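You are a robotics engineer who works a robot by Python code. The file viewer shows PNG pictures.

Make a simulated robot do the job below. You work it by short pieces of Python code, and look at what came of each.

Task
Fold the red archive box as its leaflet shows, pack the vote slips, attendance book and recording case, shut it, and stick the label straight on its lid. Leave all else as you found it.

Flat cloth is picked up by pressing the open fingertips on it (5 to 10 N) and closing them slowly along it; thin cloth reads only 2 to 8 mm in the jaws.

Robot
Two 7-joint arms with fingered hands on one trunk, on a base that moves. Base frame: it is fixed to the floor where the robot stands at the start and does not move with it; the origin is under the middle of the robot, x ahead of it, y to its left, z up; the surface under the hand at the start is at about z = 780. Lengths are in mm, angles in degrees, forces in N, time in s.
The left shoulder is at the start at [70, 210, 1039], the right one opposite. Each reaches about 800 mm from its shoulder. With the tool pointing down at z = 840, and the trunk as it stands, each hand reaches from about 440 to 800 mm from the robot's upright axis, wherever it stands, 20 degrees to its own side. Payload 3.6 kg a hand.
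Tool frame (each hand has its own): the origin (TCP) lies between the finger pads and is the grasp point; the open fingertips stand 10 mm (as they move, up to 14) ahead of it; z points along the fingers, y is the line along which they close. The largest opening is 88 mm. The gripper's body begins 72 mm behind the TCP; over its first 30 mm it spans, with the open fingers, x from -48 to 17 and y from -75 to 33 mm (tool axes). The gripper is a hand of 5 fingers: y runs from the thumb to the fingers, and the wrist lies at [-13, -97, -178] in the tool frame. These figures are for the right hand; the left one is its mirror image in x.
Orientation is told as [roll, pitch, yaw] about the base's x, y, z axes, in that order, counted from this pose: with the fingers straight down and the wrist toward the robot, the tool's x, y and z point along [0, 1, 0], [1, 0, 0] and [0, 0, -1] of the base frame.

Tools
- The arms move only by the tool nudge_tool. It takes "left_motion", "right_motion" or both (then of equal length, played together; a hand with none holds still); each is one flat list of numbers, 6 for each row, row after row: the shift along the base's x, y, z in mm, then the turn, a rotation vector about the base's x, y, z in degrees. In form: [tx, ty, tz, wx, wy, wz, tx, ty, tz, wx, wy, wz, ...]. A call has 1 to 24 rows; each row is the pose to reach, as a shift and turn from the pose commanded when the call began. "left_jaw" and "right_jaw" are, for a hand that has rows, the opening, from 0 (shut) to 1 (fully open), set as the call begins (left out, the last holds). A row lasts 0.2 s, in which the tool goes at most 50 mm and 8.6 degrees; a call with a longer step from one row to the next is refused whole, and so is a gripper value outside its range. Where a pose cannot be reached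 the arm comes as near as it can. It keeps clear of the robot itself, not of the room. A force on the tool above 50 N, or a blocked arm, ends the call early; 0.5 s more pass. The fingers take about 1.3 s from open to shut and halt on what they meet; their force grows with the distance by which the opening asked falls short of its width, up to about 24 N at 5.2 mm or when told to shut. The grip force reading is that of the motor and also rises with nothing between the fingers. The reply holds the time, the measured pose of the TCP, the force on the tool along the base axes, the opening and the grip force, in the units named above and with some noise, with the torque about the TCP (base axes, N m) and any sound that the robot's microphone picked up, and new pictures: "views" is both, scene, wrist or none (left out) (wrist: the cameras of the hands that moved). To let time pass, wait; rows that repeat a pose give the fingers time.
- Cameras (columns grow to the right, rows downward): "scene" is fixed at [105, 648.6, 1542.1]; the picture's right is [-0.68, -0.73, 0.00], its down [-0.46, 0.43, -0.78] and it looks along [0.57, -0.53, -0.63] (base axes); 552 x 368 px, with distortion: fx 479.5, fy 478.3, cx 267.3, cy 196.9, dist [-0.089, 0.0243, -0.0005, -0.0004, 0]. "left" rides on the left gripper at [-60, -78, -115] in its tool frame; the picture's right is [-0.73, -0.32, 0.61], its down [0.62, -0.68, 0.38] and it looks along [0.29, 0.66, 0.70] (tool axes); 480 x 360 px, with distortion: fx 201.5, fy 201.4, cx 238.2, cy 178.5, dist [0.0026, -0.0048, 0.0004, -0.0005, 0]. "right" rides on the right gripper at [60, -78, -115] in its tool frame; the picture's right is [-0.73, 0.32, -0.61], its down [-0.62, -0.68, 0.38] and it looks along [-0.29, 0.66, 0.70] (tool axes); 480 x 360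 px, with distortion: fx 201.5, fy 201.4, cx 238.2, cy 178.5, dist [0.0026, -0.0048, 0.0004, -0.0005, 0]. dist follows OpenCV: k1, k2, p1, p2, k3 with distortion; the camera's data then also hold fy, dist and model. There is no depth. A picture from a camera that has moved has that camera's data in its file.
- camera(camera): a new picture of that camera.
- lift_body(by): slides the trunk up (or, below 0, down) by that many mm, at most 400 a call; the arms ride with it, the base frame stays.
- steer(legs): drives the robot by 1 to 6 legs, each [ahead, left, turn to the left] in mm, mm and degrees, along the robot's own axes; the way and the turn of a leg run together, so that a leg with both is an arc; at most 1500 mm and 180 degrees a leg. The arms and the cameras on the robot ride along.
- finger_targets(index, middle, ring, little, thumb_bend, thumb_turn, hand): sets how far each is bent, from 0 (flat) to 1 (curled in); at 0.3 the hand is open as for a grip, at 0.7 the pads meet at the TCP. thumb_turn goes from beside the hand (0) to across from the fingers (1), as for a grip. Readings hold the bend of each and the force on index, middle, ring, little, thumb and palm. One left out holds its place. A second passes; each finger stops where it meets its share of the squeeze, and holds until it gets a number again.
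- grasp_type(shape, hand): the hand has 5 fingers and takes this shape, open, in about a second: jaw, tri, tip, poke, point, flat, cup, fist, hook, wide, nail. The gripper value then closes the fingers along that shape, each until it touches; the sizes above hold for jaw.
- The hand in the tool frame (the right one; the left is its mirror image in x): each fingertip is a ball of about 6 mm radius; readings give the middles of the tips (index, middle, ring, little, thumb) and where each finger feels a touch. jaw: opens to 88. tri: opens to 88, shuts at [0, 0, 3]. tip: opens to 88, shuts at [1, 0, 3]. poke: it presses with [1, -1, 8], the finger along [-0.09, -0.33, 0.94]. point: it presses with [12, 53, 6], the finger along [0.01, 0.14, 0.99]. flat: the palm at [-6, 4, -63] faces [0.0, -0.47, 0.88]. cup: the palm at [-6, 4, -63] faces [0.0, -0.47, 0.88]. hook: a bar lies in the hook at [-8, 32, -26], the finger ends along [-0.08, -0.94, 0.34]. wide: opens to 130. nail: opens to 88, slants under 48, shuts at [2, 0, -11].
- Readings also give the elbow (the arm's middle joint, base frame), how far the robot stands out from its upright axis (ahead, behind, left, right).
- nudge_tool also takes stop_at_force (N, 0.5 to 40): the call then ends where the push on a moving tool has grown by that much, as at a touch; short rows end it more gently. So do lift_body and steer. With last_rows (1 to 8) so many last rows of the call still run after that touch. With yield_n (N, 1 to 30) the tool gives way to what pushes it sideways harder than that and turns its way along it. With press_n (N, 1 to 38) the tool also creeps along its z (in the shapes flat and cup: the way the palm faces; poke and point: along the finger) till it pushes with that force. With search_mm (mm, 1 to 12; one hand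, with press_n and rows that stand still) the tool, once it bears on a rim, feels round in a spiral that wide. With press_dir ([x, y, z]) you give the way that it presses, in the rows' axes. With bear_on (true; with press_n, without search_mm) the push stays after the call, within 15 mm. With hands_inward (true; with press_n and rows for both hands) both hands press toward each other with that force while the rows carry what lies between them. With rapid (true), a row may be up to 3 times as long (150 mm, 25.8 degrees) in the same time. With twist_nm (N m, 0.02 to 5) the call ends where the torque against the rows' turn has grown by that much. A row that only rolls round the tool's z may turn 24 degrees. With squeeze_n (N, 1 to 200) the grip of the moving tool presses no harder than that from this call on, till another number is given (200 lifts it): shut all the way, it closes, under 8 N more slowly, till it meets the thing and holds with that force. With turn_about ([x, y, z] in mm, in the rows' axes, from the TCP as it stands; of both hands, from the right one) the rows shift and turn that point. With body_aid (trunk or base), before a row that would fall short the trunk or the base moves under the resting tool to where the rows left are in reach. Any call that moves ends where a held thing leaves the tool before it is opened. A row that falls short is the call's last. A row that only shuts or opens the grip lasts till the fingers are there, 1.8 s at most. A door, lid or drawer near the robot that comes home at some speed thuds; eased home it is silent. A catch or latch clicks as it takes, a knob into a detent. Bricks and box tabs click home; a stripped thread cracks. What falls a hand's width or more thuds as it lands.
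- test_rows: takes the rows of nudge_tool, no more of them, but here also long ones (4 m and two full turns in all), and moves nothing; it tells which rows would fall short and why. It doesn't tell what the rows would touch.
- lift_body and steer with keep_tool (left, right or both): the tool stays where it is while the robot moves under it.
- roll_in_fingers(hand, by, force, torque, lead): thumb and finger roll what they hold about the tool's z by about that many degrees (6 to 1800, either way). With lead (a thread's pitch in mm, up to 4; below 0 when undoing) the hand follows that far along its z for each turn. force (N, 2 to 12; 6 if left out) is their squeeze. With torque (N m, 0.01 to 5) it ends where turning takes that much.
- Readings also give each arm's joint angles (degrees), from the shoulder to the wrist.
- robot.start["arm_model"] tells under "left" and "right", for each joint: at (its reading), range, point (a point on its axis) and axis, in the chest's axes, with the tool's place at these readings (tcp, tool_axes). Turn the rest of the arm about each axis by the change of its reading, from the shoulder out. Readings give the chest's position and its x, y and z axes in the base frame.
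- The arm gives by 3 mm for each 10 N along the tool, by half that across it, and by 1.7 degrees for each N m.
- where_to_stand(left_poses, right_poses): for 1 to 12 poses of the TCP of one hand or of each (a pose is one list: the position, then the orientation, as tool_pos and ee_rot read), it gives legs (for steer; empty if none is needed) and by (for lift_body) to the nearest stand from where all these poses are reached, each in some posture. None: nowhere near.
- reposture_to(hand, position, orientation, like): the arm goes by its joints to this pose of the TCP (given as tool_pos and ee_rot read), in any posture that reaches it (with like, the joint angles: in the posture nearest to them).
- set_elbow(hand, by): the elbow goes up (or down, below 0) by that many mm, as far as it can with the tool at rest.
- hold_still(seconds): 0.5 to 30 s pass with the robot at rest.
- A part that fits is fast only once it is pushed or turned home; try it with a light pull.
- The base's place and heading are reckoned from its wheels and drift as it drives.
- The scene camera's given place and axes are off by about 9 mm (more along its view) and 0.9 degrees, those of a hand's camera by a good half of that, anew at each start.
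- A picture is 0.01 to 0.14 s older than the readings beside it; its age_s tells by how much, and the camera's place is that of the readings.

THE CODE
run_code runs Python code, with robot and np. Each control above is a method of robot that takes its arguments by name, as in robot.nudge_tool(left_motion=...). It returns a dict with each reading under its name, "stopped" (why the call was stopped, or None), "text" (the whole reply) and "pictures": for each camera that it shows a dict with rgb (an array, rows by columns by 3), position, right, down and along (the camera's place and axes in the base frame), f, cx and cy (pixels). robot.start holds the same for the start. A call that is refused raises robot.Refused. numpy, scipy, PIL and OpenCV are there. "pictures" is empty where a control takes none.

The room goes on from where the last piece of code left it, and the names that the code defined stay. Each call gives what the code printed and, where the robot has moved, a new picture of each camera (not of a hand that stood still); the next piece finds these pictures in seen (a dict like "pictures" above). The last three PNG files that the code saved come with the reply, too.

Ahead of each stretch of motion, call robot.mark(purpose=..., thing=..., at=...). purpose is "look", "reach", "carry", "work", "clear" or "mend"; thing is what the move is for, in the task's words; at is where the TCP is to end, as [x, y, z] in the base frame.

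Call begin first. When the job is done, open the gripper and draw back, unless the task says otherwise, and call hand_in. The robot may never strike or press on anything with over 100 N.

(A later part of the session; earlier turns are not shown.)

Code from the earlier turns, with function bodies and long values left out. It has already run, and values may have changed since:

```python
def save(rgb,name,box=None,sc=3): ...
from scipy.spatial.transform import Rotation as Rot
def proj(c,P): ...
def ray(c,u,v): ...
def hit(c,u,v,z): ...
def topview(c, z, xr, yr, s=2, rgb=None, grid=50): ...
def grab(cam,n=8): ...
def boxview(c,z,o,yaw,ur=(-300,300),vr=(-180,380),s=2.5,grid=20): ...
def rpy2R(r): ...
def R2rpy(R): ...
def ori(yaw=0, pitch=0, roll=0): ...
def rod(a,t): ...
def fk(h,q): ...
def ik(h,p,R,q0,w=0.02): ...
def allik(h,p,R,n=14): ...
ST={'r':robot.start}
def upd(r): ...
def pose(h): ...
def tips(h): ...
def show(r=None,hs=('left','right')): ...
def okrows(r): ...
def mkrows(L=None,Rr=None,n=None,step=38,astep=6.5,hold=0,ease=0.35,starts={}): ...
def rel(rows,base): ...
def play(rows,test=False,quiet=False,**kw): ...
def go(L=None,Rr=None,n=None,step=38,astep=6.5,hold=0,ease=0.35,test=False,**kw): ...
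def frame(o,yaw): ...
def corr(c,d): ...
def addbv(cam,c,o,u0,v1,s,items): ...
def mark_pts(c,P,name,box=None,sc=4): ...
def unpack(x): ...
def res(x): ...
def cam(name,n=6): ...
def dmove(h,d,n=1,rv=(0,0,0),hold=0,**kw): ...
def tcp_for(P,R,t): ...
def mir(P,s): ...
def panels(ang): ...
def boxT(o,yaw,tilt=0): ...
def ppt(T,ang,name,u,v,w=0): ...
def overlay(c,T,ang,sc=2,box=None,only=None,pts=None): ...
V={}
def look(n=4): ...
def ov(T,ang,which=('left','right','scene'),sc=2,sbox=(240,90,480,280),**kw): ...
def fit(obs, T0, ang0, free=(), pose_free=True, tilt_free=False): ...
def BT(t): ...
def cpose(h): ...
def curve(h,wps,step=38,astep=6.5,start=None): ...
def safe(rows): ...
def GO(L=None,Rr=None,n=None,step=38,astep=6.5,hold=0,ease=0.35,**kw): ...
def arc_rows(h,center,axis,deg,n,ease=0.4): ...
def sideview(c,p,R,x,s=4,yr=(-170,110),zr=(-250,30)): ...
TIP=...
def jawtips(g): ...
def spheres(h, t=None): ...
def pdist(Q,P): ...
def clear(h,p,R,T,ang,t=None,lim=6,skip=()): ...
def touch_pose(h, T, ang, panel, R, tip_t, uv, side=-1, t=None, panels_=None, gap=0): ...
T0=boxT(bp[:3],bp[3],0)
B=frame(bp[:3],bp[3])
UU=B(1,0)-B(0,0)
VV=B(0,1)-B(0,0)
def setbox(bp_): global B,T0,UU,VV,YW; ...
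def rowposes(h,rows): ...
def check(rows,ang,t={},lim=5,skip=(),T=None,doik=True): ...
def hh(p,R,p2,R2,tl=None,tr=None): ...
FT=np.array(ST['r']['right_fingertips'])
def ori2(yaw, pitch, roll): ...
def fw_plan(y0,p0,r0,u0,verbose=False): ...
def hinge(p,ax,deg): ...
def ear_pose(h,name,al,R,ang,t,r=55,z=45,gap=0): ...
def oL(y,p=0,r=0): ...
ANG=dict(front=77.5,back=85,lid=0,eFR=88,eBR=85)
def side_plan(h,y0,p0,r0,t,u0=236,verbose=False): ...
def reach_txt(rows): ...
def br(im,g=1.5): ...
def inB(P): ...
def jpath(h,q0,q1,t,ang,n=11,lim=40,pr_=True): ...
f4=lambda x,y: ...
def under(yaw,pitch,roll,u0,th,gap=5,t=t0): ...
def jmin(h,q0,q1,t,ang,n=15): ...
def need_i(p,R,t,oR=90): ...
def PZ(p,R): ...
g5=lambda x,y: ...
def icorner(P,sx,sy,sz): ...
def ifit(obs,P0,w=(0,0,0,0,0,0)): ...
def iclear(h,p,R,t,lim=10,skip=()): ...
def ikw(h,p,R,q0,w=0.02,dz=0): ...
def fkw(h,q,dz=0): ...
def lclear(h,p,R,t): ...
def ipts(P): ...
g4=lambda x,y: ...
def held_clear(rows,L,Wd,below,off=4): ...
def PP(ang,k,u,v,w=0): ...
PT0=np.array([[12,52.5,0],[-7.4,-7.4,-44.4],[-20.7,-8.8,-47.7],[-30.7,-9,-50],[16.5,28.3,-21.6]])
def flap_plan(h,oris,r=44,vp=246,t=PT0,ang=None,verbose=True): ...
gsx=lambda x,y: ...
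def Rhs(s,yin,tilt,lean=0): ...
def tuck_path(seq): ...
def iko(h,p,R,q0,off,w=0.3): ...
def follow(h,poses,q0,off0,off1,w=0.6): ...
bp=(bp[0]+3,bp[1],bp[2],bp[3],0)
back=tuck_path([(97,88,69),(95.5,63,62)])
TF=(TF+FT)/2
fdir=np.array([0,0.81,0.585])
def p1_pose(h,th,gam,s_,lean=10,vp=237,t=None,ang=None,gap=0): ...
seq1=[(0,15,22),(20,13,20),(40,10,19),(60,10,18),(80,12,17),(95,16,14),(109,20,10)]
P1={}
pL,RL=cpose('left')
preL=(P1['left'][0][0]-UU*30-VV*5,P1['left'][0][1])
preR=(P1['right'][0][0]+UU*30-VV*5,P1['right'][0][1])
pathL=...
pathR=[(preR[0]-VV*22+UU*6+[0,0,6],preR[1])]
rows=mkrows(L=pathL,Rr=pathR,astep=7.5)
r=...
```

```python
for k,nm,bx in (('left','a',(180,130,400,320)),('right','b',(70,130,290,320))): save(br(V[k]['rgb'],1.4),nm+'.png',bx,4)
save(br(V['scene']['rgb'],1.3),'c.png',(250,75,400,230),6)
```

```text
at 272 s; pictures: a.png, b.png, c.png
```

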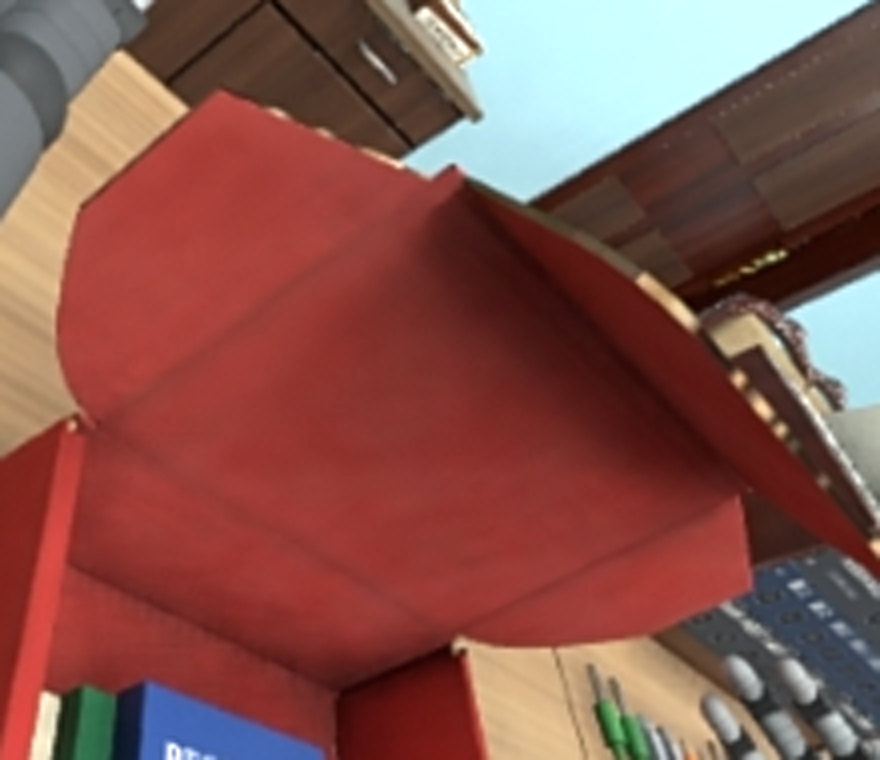

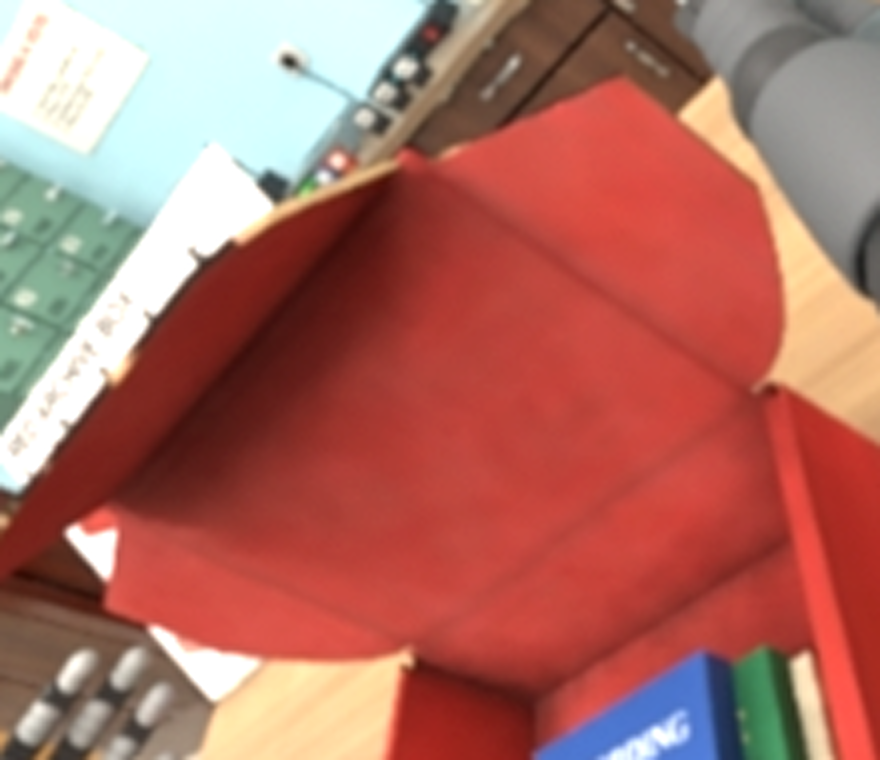

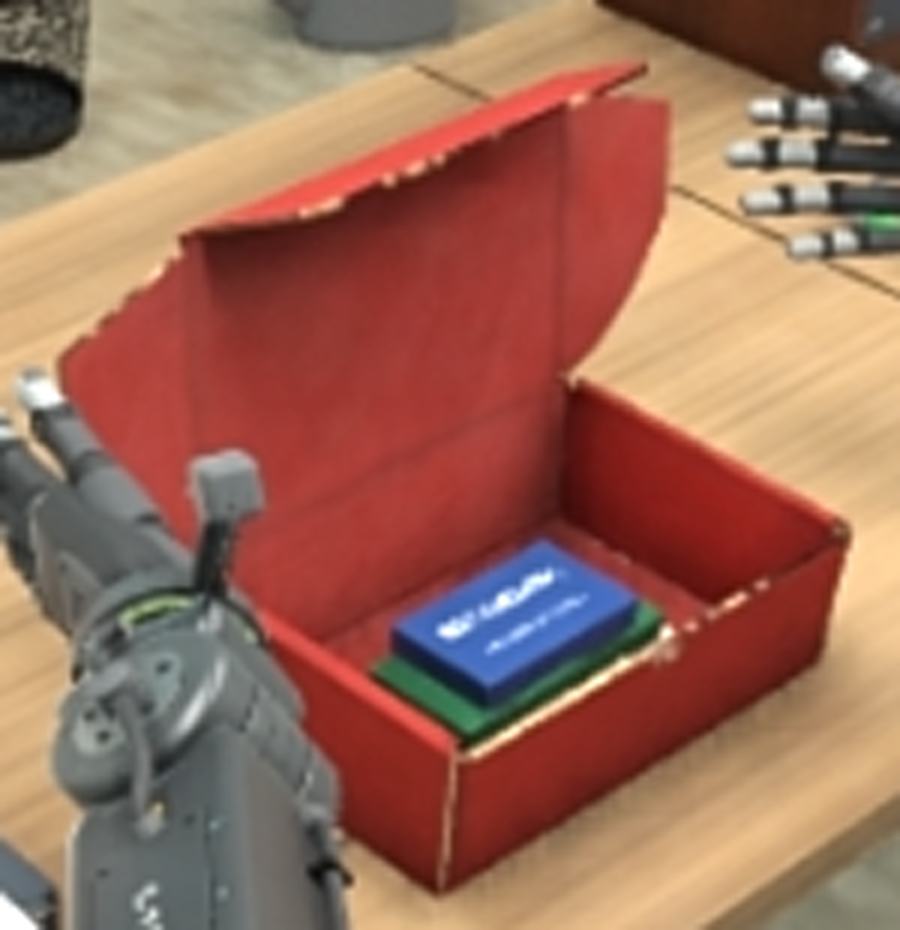

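```python
gl=lambda x,y:(180+x/4-.375,130+y/4-.375); gr=lambda x,y:(70+x/4-.375,130+y/4-.375); gs6=lambda x,y:(250+x/6-.42,75+y/6-.42)
obs=[('left','dL',-171.7,265,*gl(220,92)),('left','dL',-171.7,212,*gl(82,210)),('left','lid',-108.4,294,*gl(452,168)),('left','lid',-108.4,149,*gl(95,428)),('left','dR',171.7,265,*gl(752,592)),('left','base',111,76,*gl(336,692)),('left','dR',108.4,287,*gl(739,494)),
('right','dR',171.7,265,*gr(622,77)),('right','dR',171.7,212,*gr(756,186)),('right','lid',108.4,294,*gr(408,150)),('right','lid',108.4,149,*gr(756,391)),('right','dL',-171.7,265,*gr(104,607)),('right','base',-111,76,*gr(534,696)),('right','dL',-108.4,287,*gr(117,528)),
('scene','dR',171.7,265,*gs6(669,101)),('scene','dL',-171.7,265,*gs6(60,358)),('scene','lid',-108.4,294,*gs6(181,238)),('scene','base',-120.5,-78,*gs6(440,892)),('scene','base',120.5,-78,*gs6(822,657)),('scene','front',-115,-149,*gs6(460,755)),('scene','front',115,-149,*gs6(848,535)),('scene','tuck',99,355,*gs6(647,65))]
bp,a_=fit(obs,bp,ANG,free=['lid','back','dL','dR','tuck','front']); setbox(bp); Ti=np.linalg.inv(T0); ANG.update({k:float(a_[k]) for k in ['lid','back','dL','dR','tuck','front']})
def tri(cams_px):
    A=np.zeros((3,3)); b=np.zeros(3)
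    for c,px in cams_px:
        d=np.array(ray(c,*px)).ravel(); d=d/np.linalg.norm(d); M=np.eye(3)-np.outer(d,d); A+=M; b+=M@c['position']
    return np.linalg.solve(A,b)
print(inB(tri([(V['left'],gl(220,92)),(V['right'],gr(104,607))])).round(1),inB(PP(ANG,'dL',-171.7,265)).round(1))
print(inB(tri([(V['left'],gl(752,592)),(V['right'],gr(622,77))])).round(1),inB(PP(ANG,'dR',171.7,265)).round(1))
print(inB(tri([(V['left'],gl(739,494)),(V['right'],gr(432,160))])).round(1),inB(PP(ANG,'dR',108.4,287)).round(1))
```

```text
pose [ 705.2 -148.4  782.3   -3.     0. ] {'lid': -0.9, 'back': 86.0, 'dL': -0.8, 'dR': 4.7, 'tuck': 66.1, 'front': 84.9} res [-2.4  0.1 -2.6  0.2 -2.2  1.7 -1.2 -1.  -3.  -0.2 -2.8 -1.3 -3.5  2.
  1.1  0.2  1.4  0.8  0.9  1.6  0.1  0.4  3.  -0.   1.8 -0.1  2.2 -2.2
 -0.   0.1  0.2 -0.   0.6 -0.2 -0.1  0.   0.4 -0.5  1.6 -0.9  0.1 -1.3
  1.  -0.2]
[[-171.2   89.   191.1]] [[-171.7   91.   187.4]]
[[171.8  82.9 191.1]] [[171.4  84.9 187.9]]
[[110.7  93.6 213.2]] [[108.3  92.  209.4]]
at 272 s; pictures: none, as the robot has not moved
```

```python
ANG['lid']=0.0
TT={'left':np.array(ST['r']['left_fingertips'])*[-1,1,1],'right':(np.array(ST['r']['right_fingertips'])+FT)/2}
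r=upd(robot.hold_still(seconds=0.5)); TT={'left':np.array(r['left_fingertips'])*[-1,1,1],'right':np.array(r['right_fingertips'])}; print(TT)
P1={h:[p1_pose(h,*x,t=TT[h],gap=-1.5) for x in seq1] for h in TT}
app={h:[(P1[h][0][0]+s*UU*16+VV*8,P1[h][0][1]),(P1[h][0][0]+s*UU*6+VV*6,P1[h][0][1])] for h,s in (('left',-1),('right',1))}
rows=mkrows(L=app['left'],Rr=app['right'],step=20); check(rows,ANG,t=TT,lim=4)
r=play(safe(rows))
if max(np.linalg.norm(r[h+'_ft_force']) for h in TT)<2.5:
    robot.mark(purpose='work',thing='both dust flaps of the lid (fold)',at=P1['left'][-1][0].round().tolist())
    r=GO(L=P1['left'][:4],Rr=P1['right'][:4],step=9)
look(); ov(T0,dict(ANG,dL=60,dR=60),sbox=(200,40,440,230))
```

```text
{'left': array([[ 10.2,  81.5, -21.4],
       [ -8.8,  89. , -17. ],
       [-28.8,  81.6, -20.2],
       [-46.4,  62.7, -30.4],
       [ 32.9,  48.1, -39.3]]), 'right': array([[  9.7,  81.1, -21.1],
       [ -9.2,  89.8, -17.5],
       [-28.3,  81.6, -20.4],
       [-46.4,  64.7, -31.1],
       [ 33.5,  47.1, -40.4]])}
hand-hand min 344
4 rows; every row is in reach
left fingertips at the last pose, as now bent (base frame): [[823.0, 25.0, 958.0], [829.0, 24.0, 938.0], [818.0, 25.0, 921.0], [794.0, 29.0, 907.0], [791.0, 32.0, 987.0]]
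right fingertips at the last pose, as now bent (base frame): [[805.0, -332.0, 960.0], [811.0, -332.0, 939.0], [800.0, -331.0, 922.0], [776.0, -334.0, 908.0], [772.0, -336.0, 989.0]]
t 274.0 stopped: None
  left [751.1, -20.5, 961.0] [-86.3, 9.5, 18.7] F [-0.7, 0.3, -0.5] w 80.4 ff [0.0, 0.0, 0.0, 0.0, 0.0, 0.0] q [38.0, 42.0, -51.0, 91.0, 4.0, -11.0, 146.0]
  right [737.9, -278.1, 962.3] [86.5, 9.3, -24.5] F [1.0, -0.5, 0.5] w 0.1 ff [0.1, 0.0, 0.1, 0.0, 0.0, 0.1] q [54.0, 44.0, -71.0, 79.0, 23.0, 5.0, 138.0]
  > left joints allow a turn about the tool's z of: [90.0, -130.0]
  > right joints allow a turn about the tool's z of: [30.0, -70.0]
t 276.5 stopped: None
  left [691.0, -58.7, 963.8] [-85.6, 8.5, 23.6] F [0.6, 2.6, 0.6] w 0.0 ff [2.2, 0.0, 0.0, 0.0, 0.0, 0.0] q [24.0, 36.0, -41.0, 107.0, -7.0, -28.0, 144.0]
  right [681.4, -237.3, 964.8] [85.3, 8.7, -29.6] F [0.0, -2.2, 0.1] w 0.1 ff [1.3, 0.1, 0.9, 0.0, 0.1, 0.0] q [31.0, 42.0, -46.0, 100.0, 13.0, -15.0, 132.0]
  > left joints allow a turn about the tool's z of: [330.0, -170.0]
  > right joints allow a turn about the tool's z of: [140.0, -100.0]
at 276 s; pictures: scene, right, left, a.png, b.png, c.png
```

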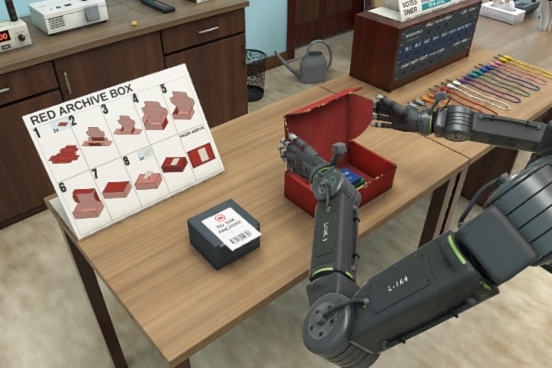

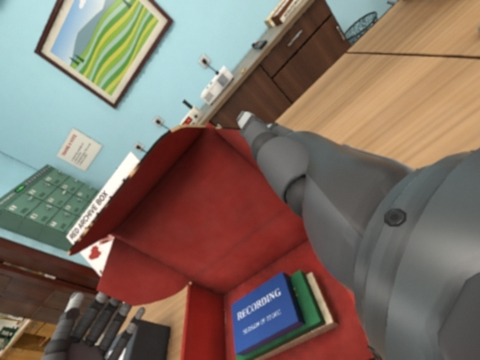

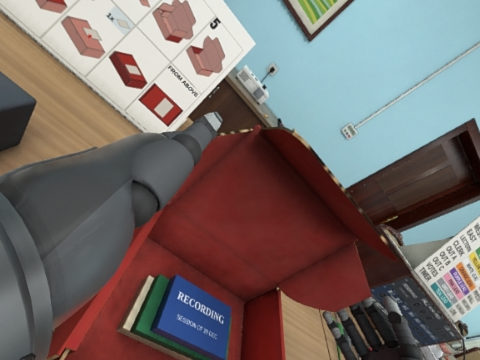

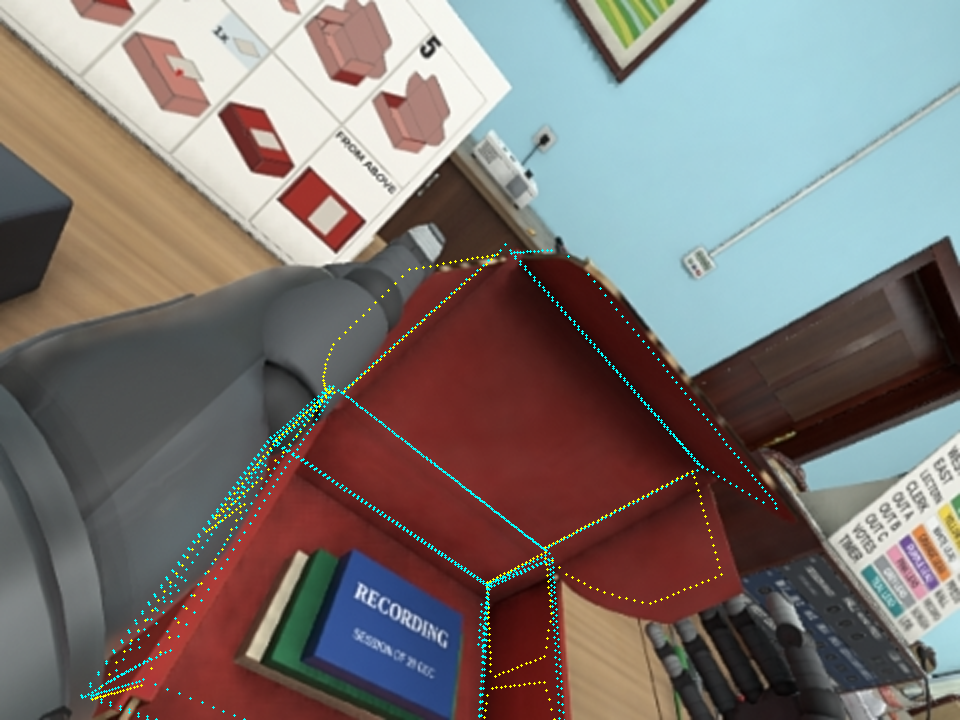

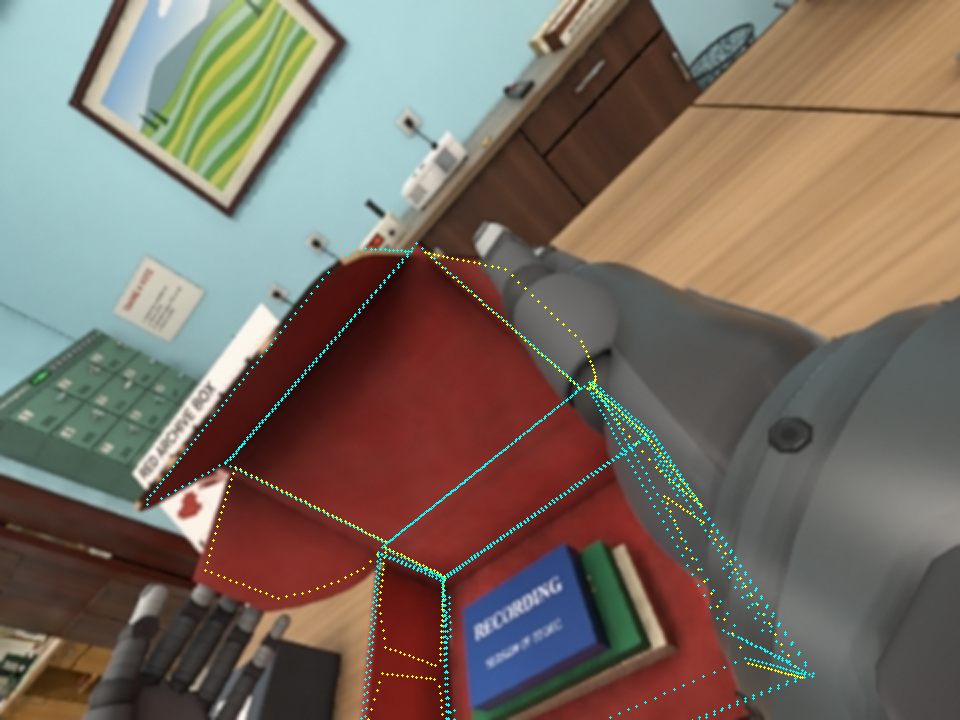

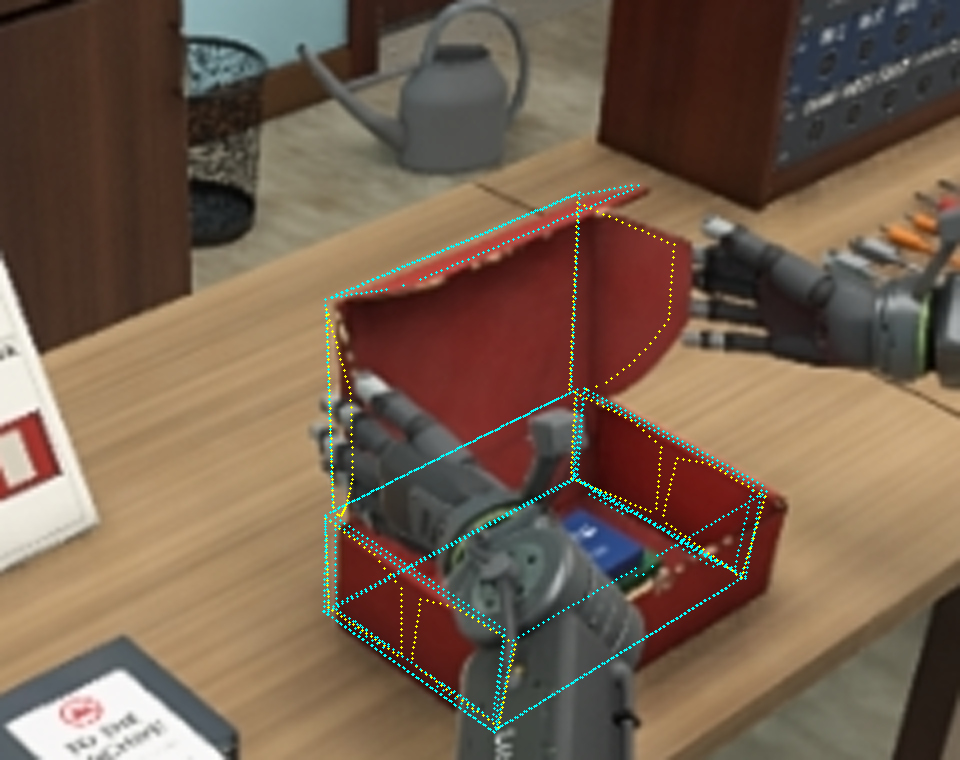

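```python
obs=[('left','dR',171.7,265,371.5,297.5),('left','lid',108.4,294,358,239),('left','lid',108.4,149,277,285),('left','base',111,76,245,300),('left','lid',-108.4,294,256,126),
('right','dL',-171.7,265,97.5,289.5),('right','lid',-108.4,294,113,234),('right','base',-111,76,222.5,294),('right','lid',-108.4,149,192,279),('right','lid',108.4,294,208,125),
('scene','front',115,-149,*gsx(786,503)),('scene','base',120.5,-78,*gsx(769,587)),('scene','dR',171.7,265,*gsx(694,245)),('scene','lid',-108.4,294,*gsx(332,301))]
bp,a_=fit(obs,bp,dict(ANG,dL=58,dR=58),free=['lid','dL','dR']); setbox(bp); Ti=np.linalg.inv(T0)
for h in TT:
    k='dL' if h=='left' else 'dR'; Mt=T0@panels(a_)[k][0]; print((np.linalg.inv(Mt)@np.c_[tips(h),np.ones(5)].T).T[:4,:3].round(1).tolist(),ST['r'][h+'_touch'])
ov(T0,a_,sbox=(200,40,440,230))
```

```text
pose [ 689.6 -147.7  782.3   -4.2    0. ] {'lid': -2.4, 'dL': 56.4, 'dR': 54.3} res [-4.3 -0.6 -3.4  1.8 -4.   0.1 -3.5  1.1 -2.7 -0.1  0.6 -0.2 -2.   0.6
  1.6 -0.2  0.9 -0.8  1.4 -1.5  0.2  0.5  0.3  0.6 -0.2  0.1  1.1  0.5]
[[-156.5, 255.0, -8.7], [-150.5, 235.1, -16.0], [-158.8, 218.1, -12.0], [-177.6, 199.6, 1.4]] [[-9.8, 59.3, -27.9], None, None, None, None]
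[[152.8, 256.2, -13.0], [147.2, 237.2, -19.2], [153.5, 217.3, -10.9], [172.6, 201.2, -1.1]] [[9.4, 62.1, -33.5], None, [-27.2, 63.1, -32.4], None, None]
at 276 s; pictures: a.png, b.png, c.png
```

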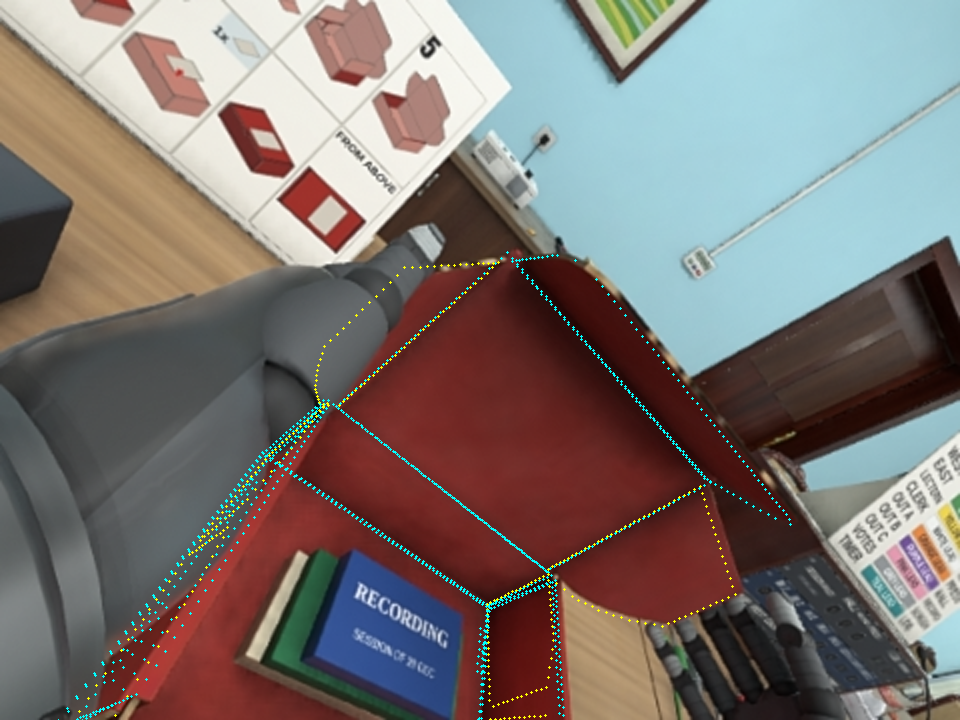

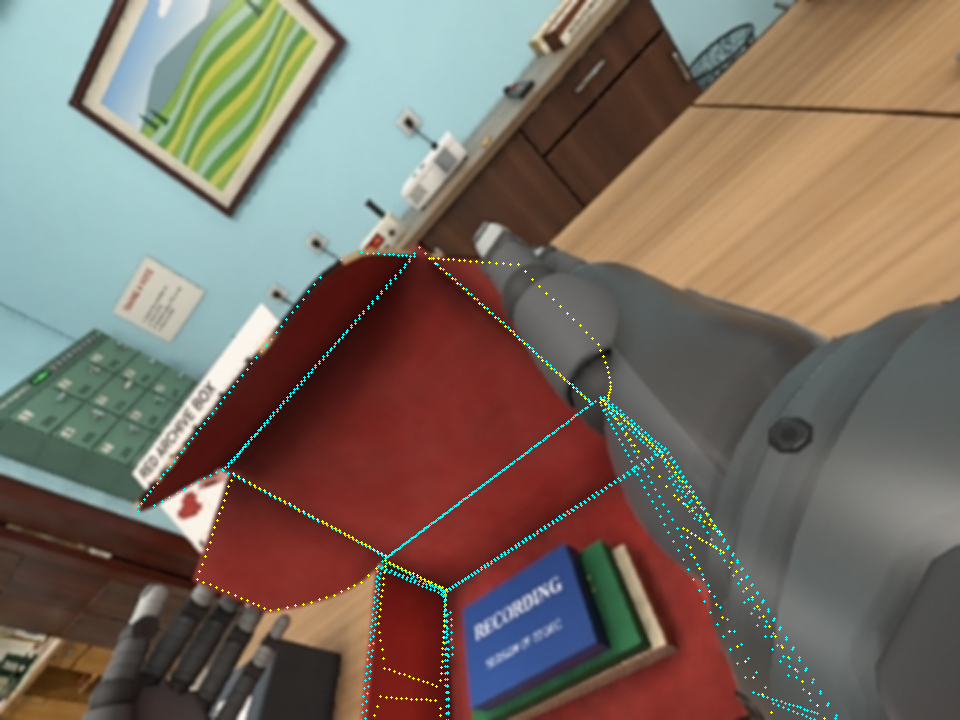

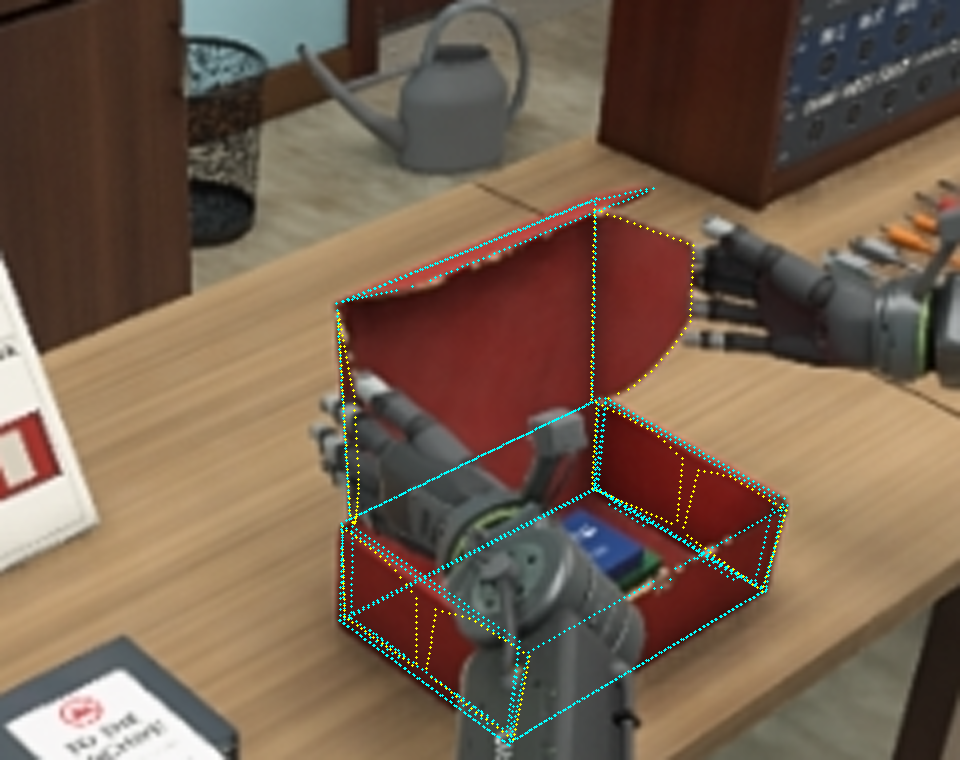

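```python
ANG['lid']=-1.5
seq1b=[(72,11,24),(88,14,21),(100,17,16),(112,20,13)]
P1b={h:[p1_pose(h,*x,t=TT[h],gap=-1.0) for x in seq1b] for h in TT}
for h in TT:
    print(h,inB(cpose(h)[0])[0].round(1),[inB(p)[0].round(1).tolist() for p,R in P1b[h]])
    print(clear(h,*P1b[h][-1],T0,dict(ANG,dL=112,dR=112),t=TT[h],lim=12))
r=GO(L=P1b['left'],Rr=P1b['right'],step=10)
look(); ov(T0,dict(ANG,dL=112,dR=112),sbox=(200,40,440,230))
```

```text
left [-88.3  -5.2 181.3] [[-77.0, -17.9, 182.6], [-67.0, -26.7, 183.9], [-61.1, -33.2, 185.1], [-55.2, -34.9, 185.7]]
['dL:mT-1@(-156,236,-7)']
right [ 89.5  -1.6 182.5] [[77.0, -18.4, 183.0], [66.8, -27.2, 184.4], [60.4, -33.8, 185.6], [54.5, -35.4, 186.2]]
['dR:mT-1@(156,236,-7)']
t 278.1 stopped: None
  left [657.9, -88.6, 967.1] [-87.3, 10.1, 12.1] F [0.7, 2.3, 0.0] w 0.0 ff [0.9, 1.9, 0.1, 0.0, 0.0, 0.1] q [28.0, 40.0, -48.0, 108.0, 2.0, -20.0, 142.0]
  right [650.4, -201.0, 966.9] [87.4, 9.8, -20.6] F [-0.6, -2.4, -0.3] w 0.1 ff [0.3, 2.4, 0.1, 0.1, 0.1, 0.0] q [34.0, 44.0, -54.0, 104.0, 15.0, -10.0, 134.0]
  > left joints allow a turn about the tool's z of: [120.0, -160.0]
  > right joints allow a turn about the tool's z of: [140.0, -100.0]
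at 278 s; pictures: scene, right, left, a.png, b.png, c.png
```

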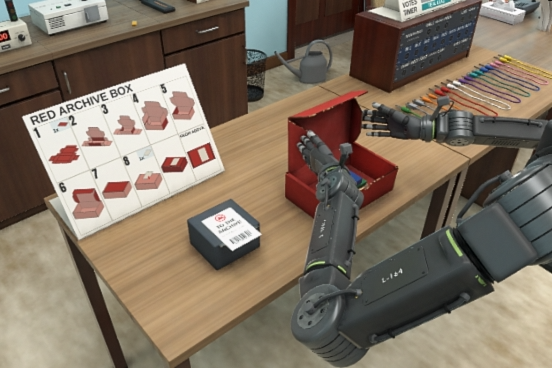

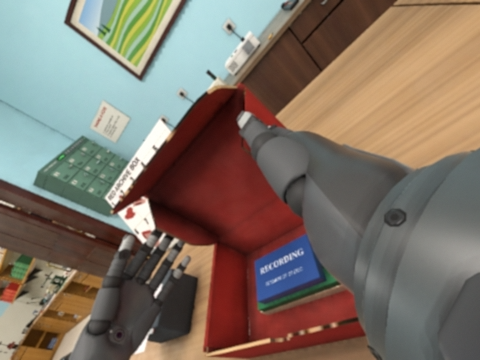

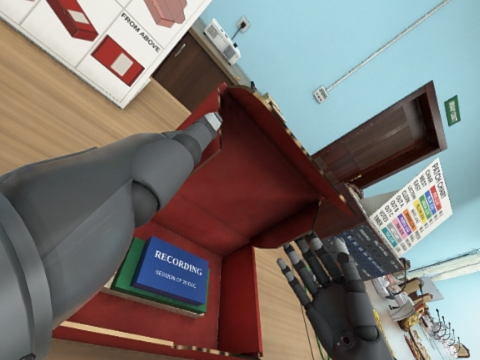

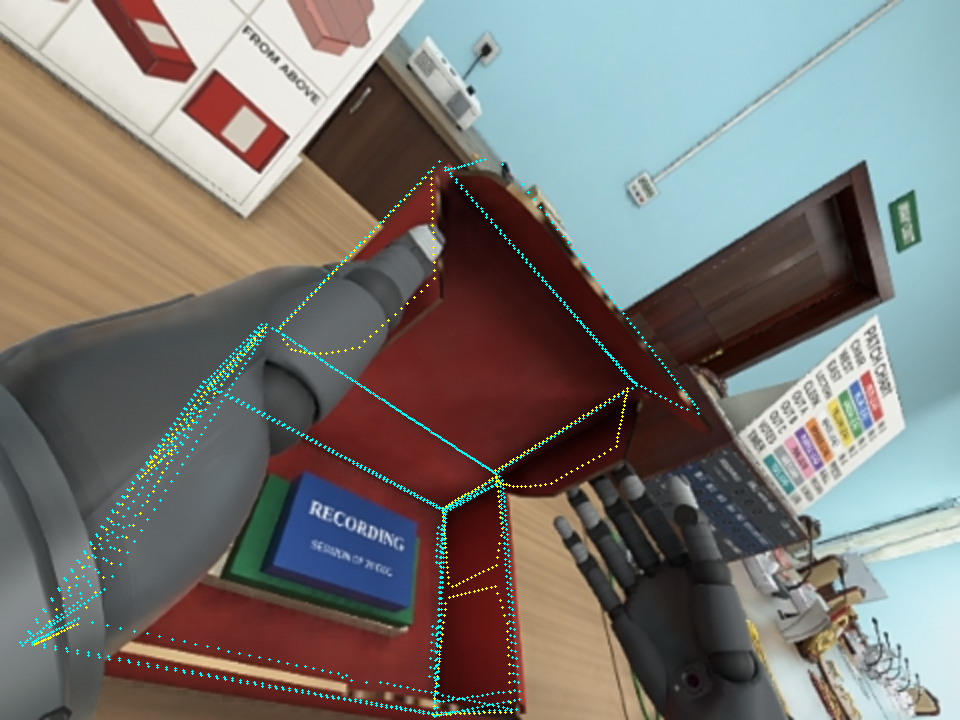

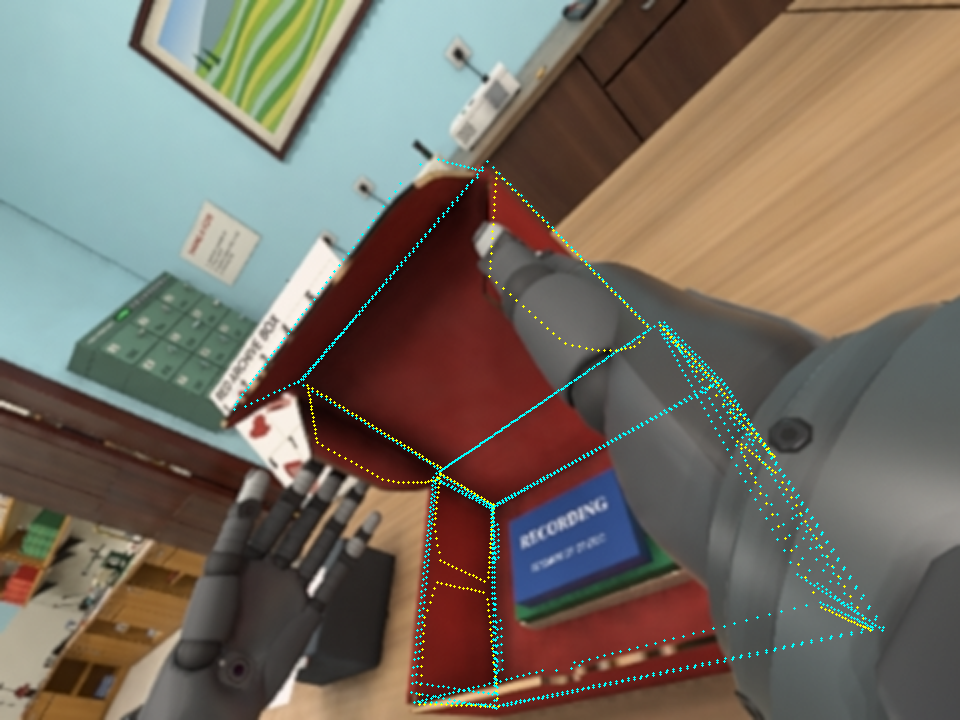

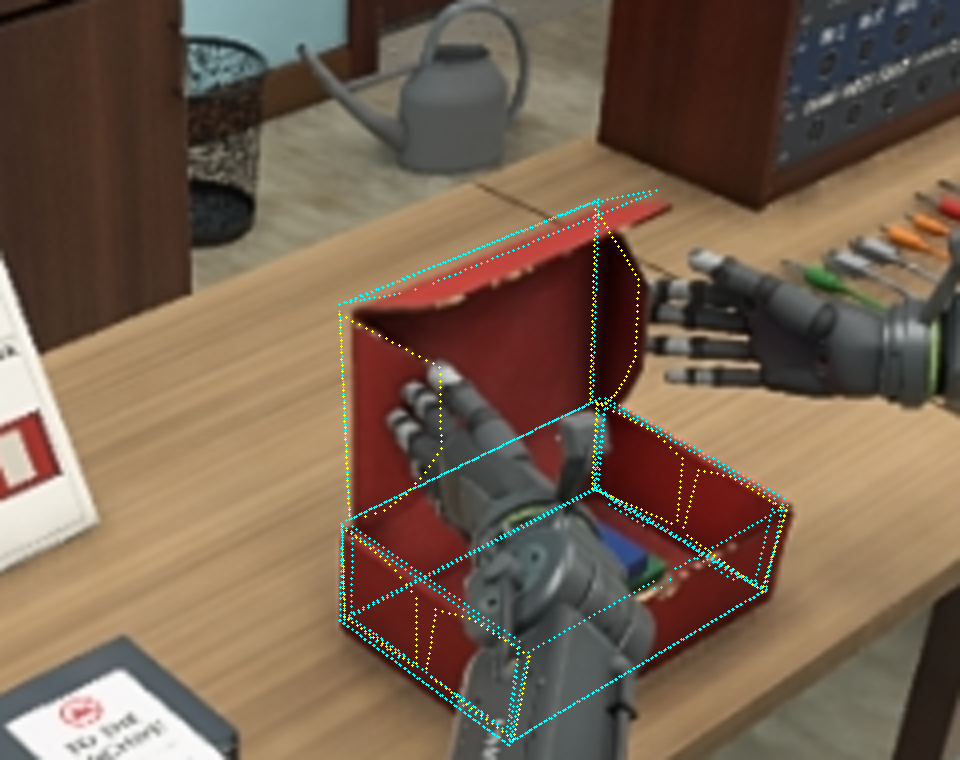

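```python
obs=[('left','dR',171.7,265,316,230),('left','lid',108.4,294,321,198),('left','lid',108.4,149,250,242),('left','base',111,76,222,257),('left','lid',-108.4,294,222,84),('left','dL',-171.7,265,220,149),
('right','dL',-171.7,265,153.5,227),('right','lid',-108.4,294,147.5,195),('right','base',-111,76,247,254),('right','lid',-108.4,149,218,240),('right','lid',108.4,294,243,85),
('scene','front',115,-149,*gsx(790,509)),('scene','base',120.5,-78,*gsx(771,596)),('scene','base',-120.5,78,*gsx(342,625)),('scene','lid',-108.4,294,*gsx(350,314)),('scene','tuck',99,355,*gsx(671,206))]
bp,a_=fit(obs,bp,dict(ANG,dL=110,dR=110),free=['lid','dL','dR','back']); setbox(bp); Ti=np.linalg.inv(T0)
def tipsin(h,k,a):
    Mt=T0@panels(a)[k][0]; return (np.linalg.inv(Mt)@np.c_[tips(h),np.ones(5)].T).T[:,:3]
for h,k in (('left','dL'),('right','dR')): print(tipsin(h,k,a_)[:3].round(1).tolist(),ST['r'][h+'_touch'])
```

```text
pose [ 683.8 -147.8  782.3   -4.3    0. ] {'lid': -6.8, 'dL': 114.9, 'dR': 110.8, 'back': 91.1} res [-4.6  1.4 -0.2  0.  -2.2  0.6 -2.3 -0.8 -2.6 -0.1 -0.8 -1.4  3.1 -0.7
 -1.3  0.9  1.1  0.1  1.8  0.5  0.9 -1.9  1.2  0.   1.7 -0.6 -0.2 -0.5
  0.9 -0.7  0.2 -2.4]
[[-151.8, 254.2, -9.8], [-141.6, 234.8, -9.9], [-152.2, 218.0, -12.0]] [[-10.4, 81.1, -14.0], [9.7, 92.4, -14.7], None, None, None]
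[[150.3, 254.7, -5.9], [142.2, 234.4, -3.9], [154.0, 217.9, -5.3]] [[10.3, 82.0, -15.1], [-9.2, 92.7, -15.8], None, None, None]
at 278 s; pictures: none, as the robot has not moved
```

```python
ANG.update(lid=-1,back=86)
def both(du,dv,n=2,**kw):
    s=np.arange(1,n+1)[:,None]/n
    return play(safe({'left':s*np.r_[UU*du+VV*dv,0,0,0],'right':s*np.r_[-UU*du+VV*dv,0,0,0]}),**kw)
r=both(9,3,n=2)
look(); ov(T0,dict(ANG,dL=126,dR=126),sbox=(200,40,440,230))
```

```text
t 279.2 stopped: None
  left [661.3, -98.6, 966.9] [-87.2, 10.0, 12.1] F [0.3, 3.2, 1.1] w 0.0 ff [0.0, 2.8, 0.1, 0.1, 0.0, 0.0] q [28.0, 38.0, -49.0, 107.0, 1.0, -21.0, 141.0]
  right [654.8, -191.5, 967.6] [87.2, 9.8, -20.4] F [-0.8, -3.2, 0.3] w 80.7 ff [0.0, 2.6, 0.0, 0.1, 0.0, 0.1] q [35.0, 43.0, -54.0, 103.0, 15.0, -11.0, 134.0]
  > left joints allow a turn about the tool's z of: [120.0, -160.0]
  > right joints allow a turn about the tool's z of: [140.0, -100.0]
at 280 s; pictures: scene, right, left, a.png, b.png, c.png
```

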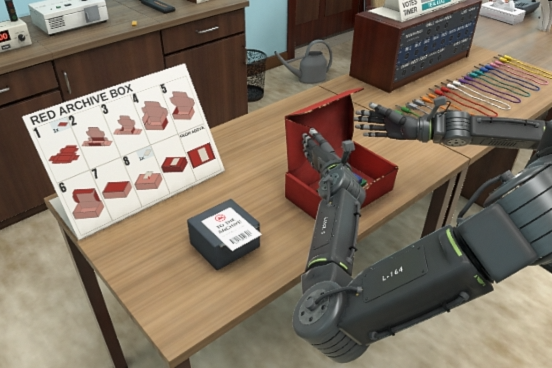

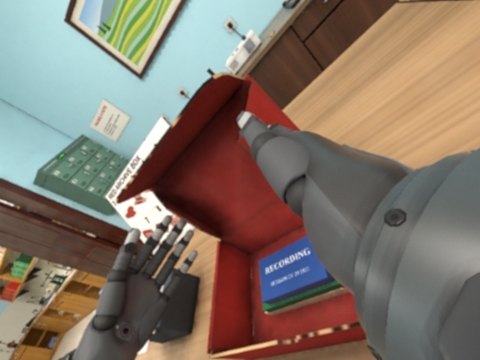

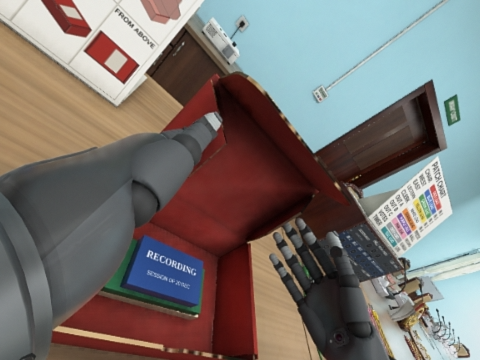

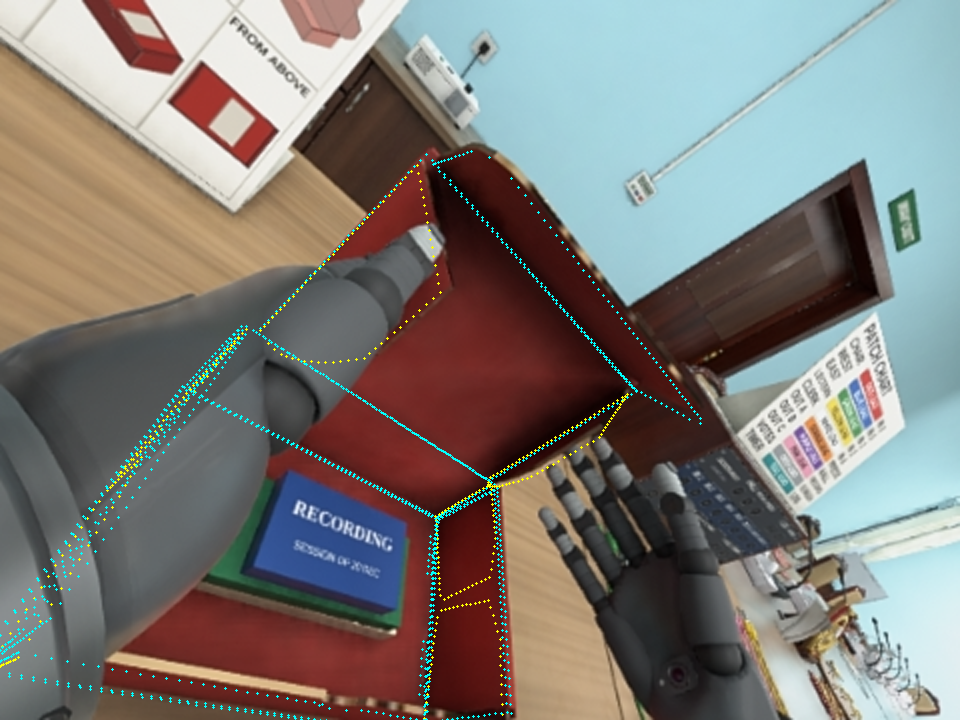

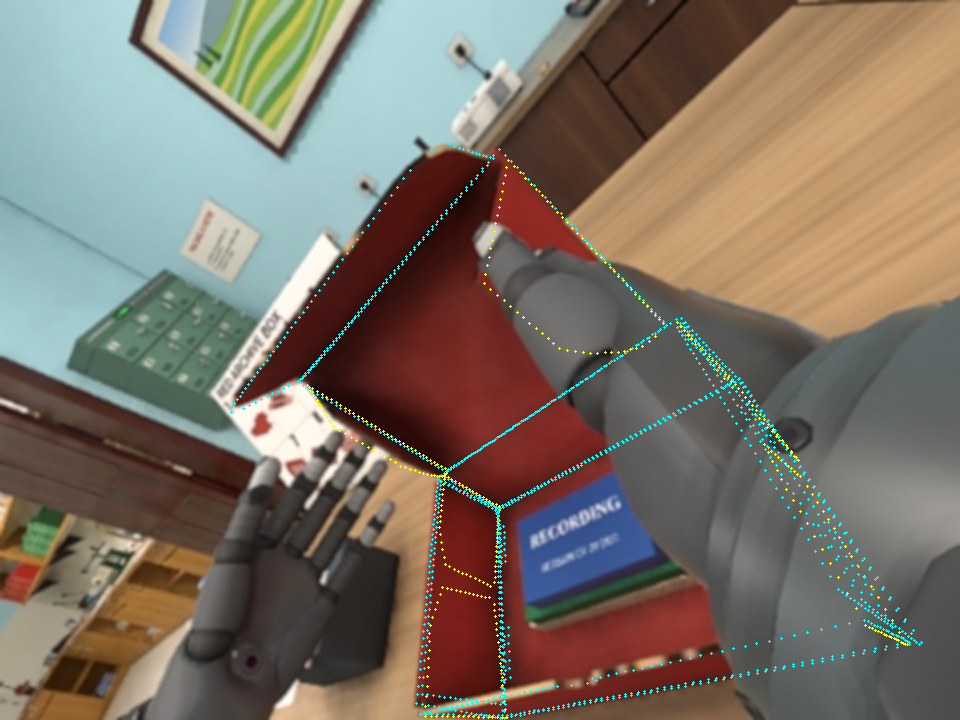

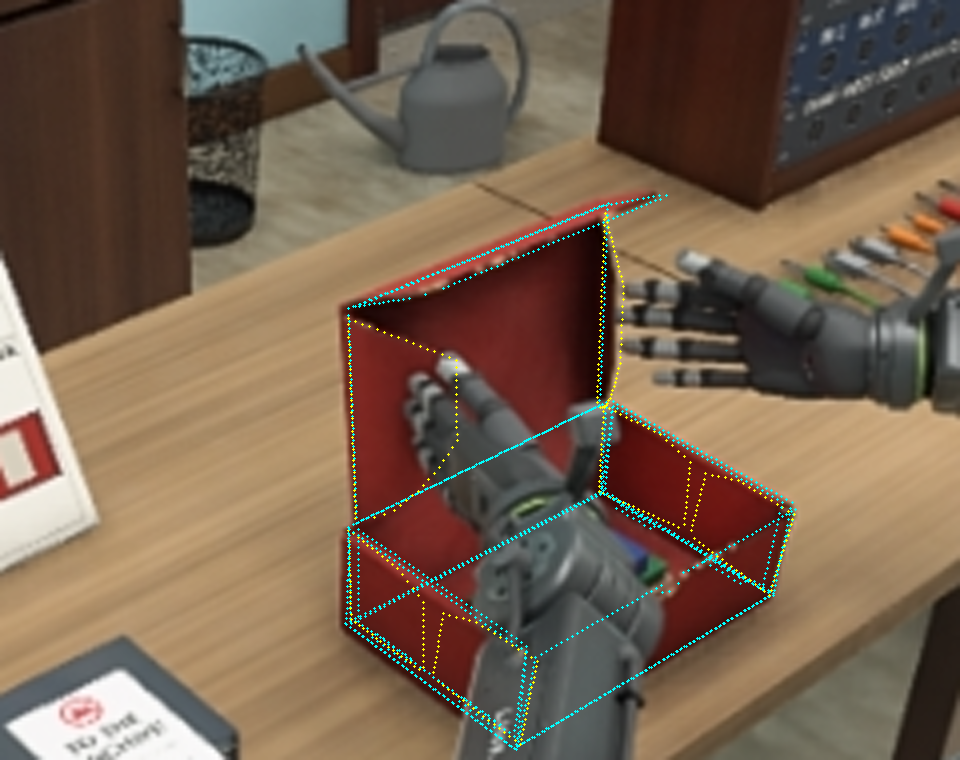

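```python
r=both(7.5,4.5,n=2)
look(); ov(T0,dict(ANG,dL=139,dR=139),sbox=(200,40,440,230))
```

```text
t 280.8 stopped: None
  left [665.9, -106.3, 966.9] [-87.4, 9.9, 12.0] F [-0.4, 2.9, 0.6] w 0.0 ff [0.1, 2.3, 0.0, 0.0, 0.0, 0.0] q [30.0, 36.0, -49.0, 106.0, 2.0, -21.0, 141.0]
  right [657.9, -183.5, 967.9] [87.3, 9.7, -20.4] F [0.1, -2.8, 0.5] w 80.7 ff [0.1, 2.1, 0.1, 0.0, 0.0, 0.1] q [35.0, 42.0, -55.0, 102.0, 15.0, -11.0, 133.0]
  > left joints allow a turn about the tool's z of: [120.0, -150.0]
  > right joints allow a turn about the tool's z of: [140.0, -100.0]
at 281 s; pictures: scene, right, left, a.png, b.png, c.png
```

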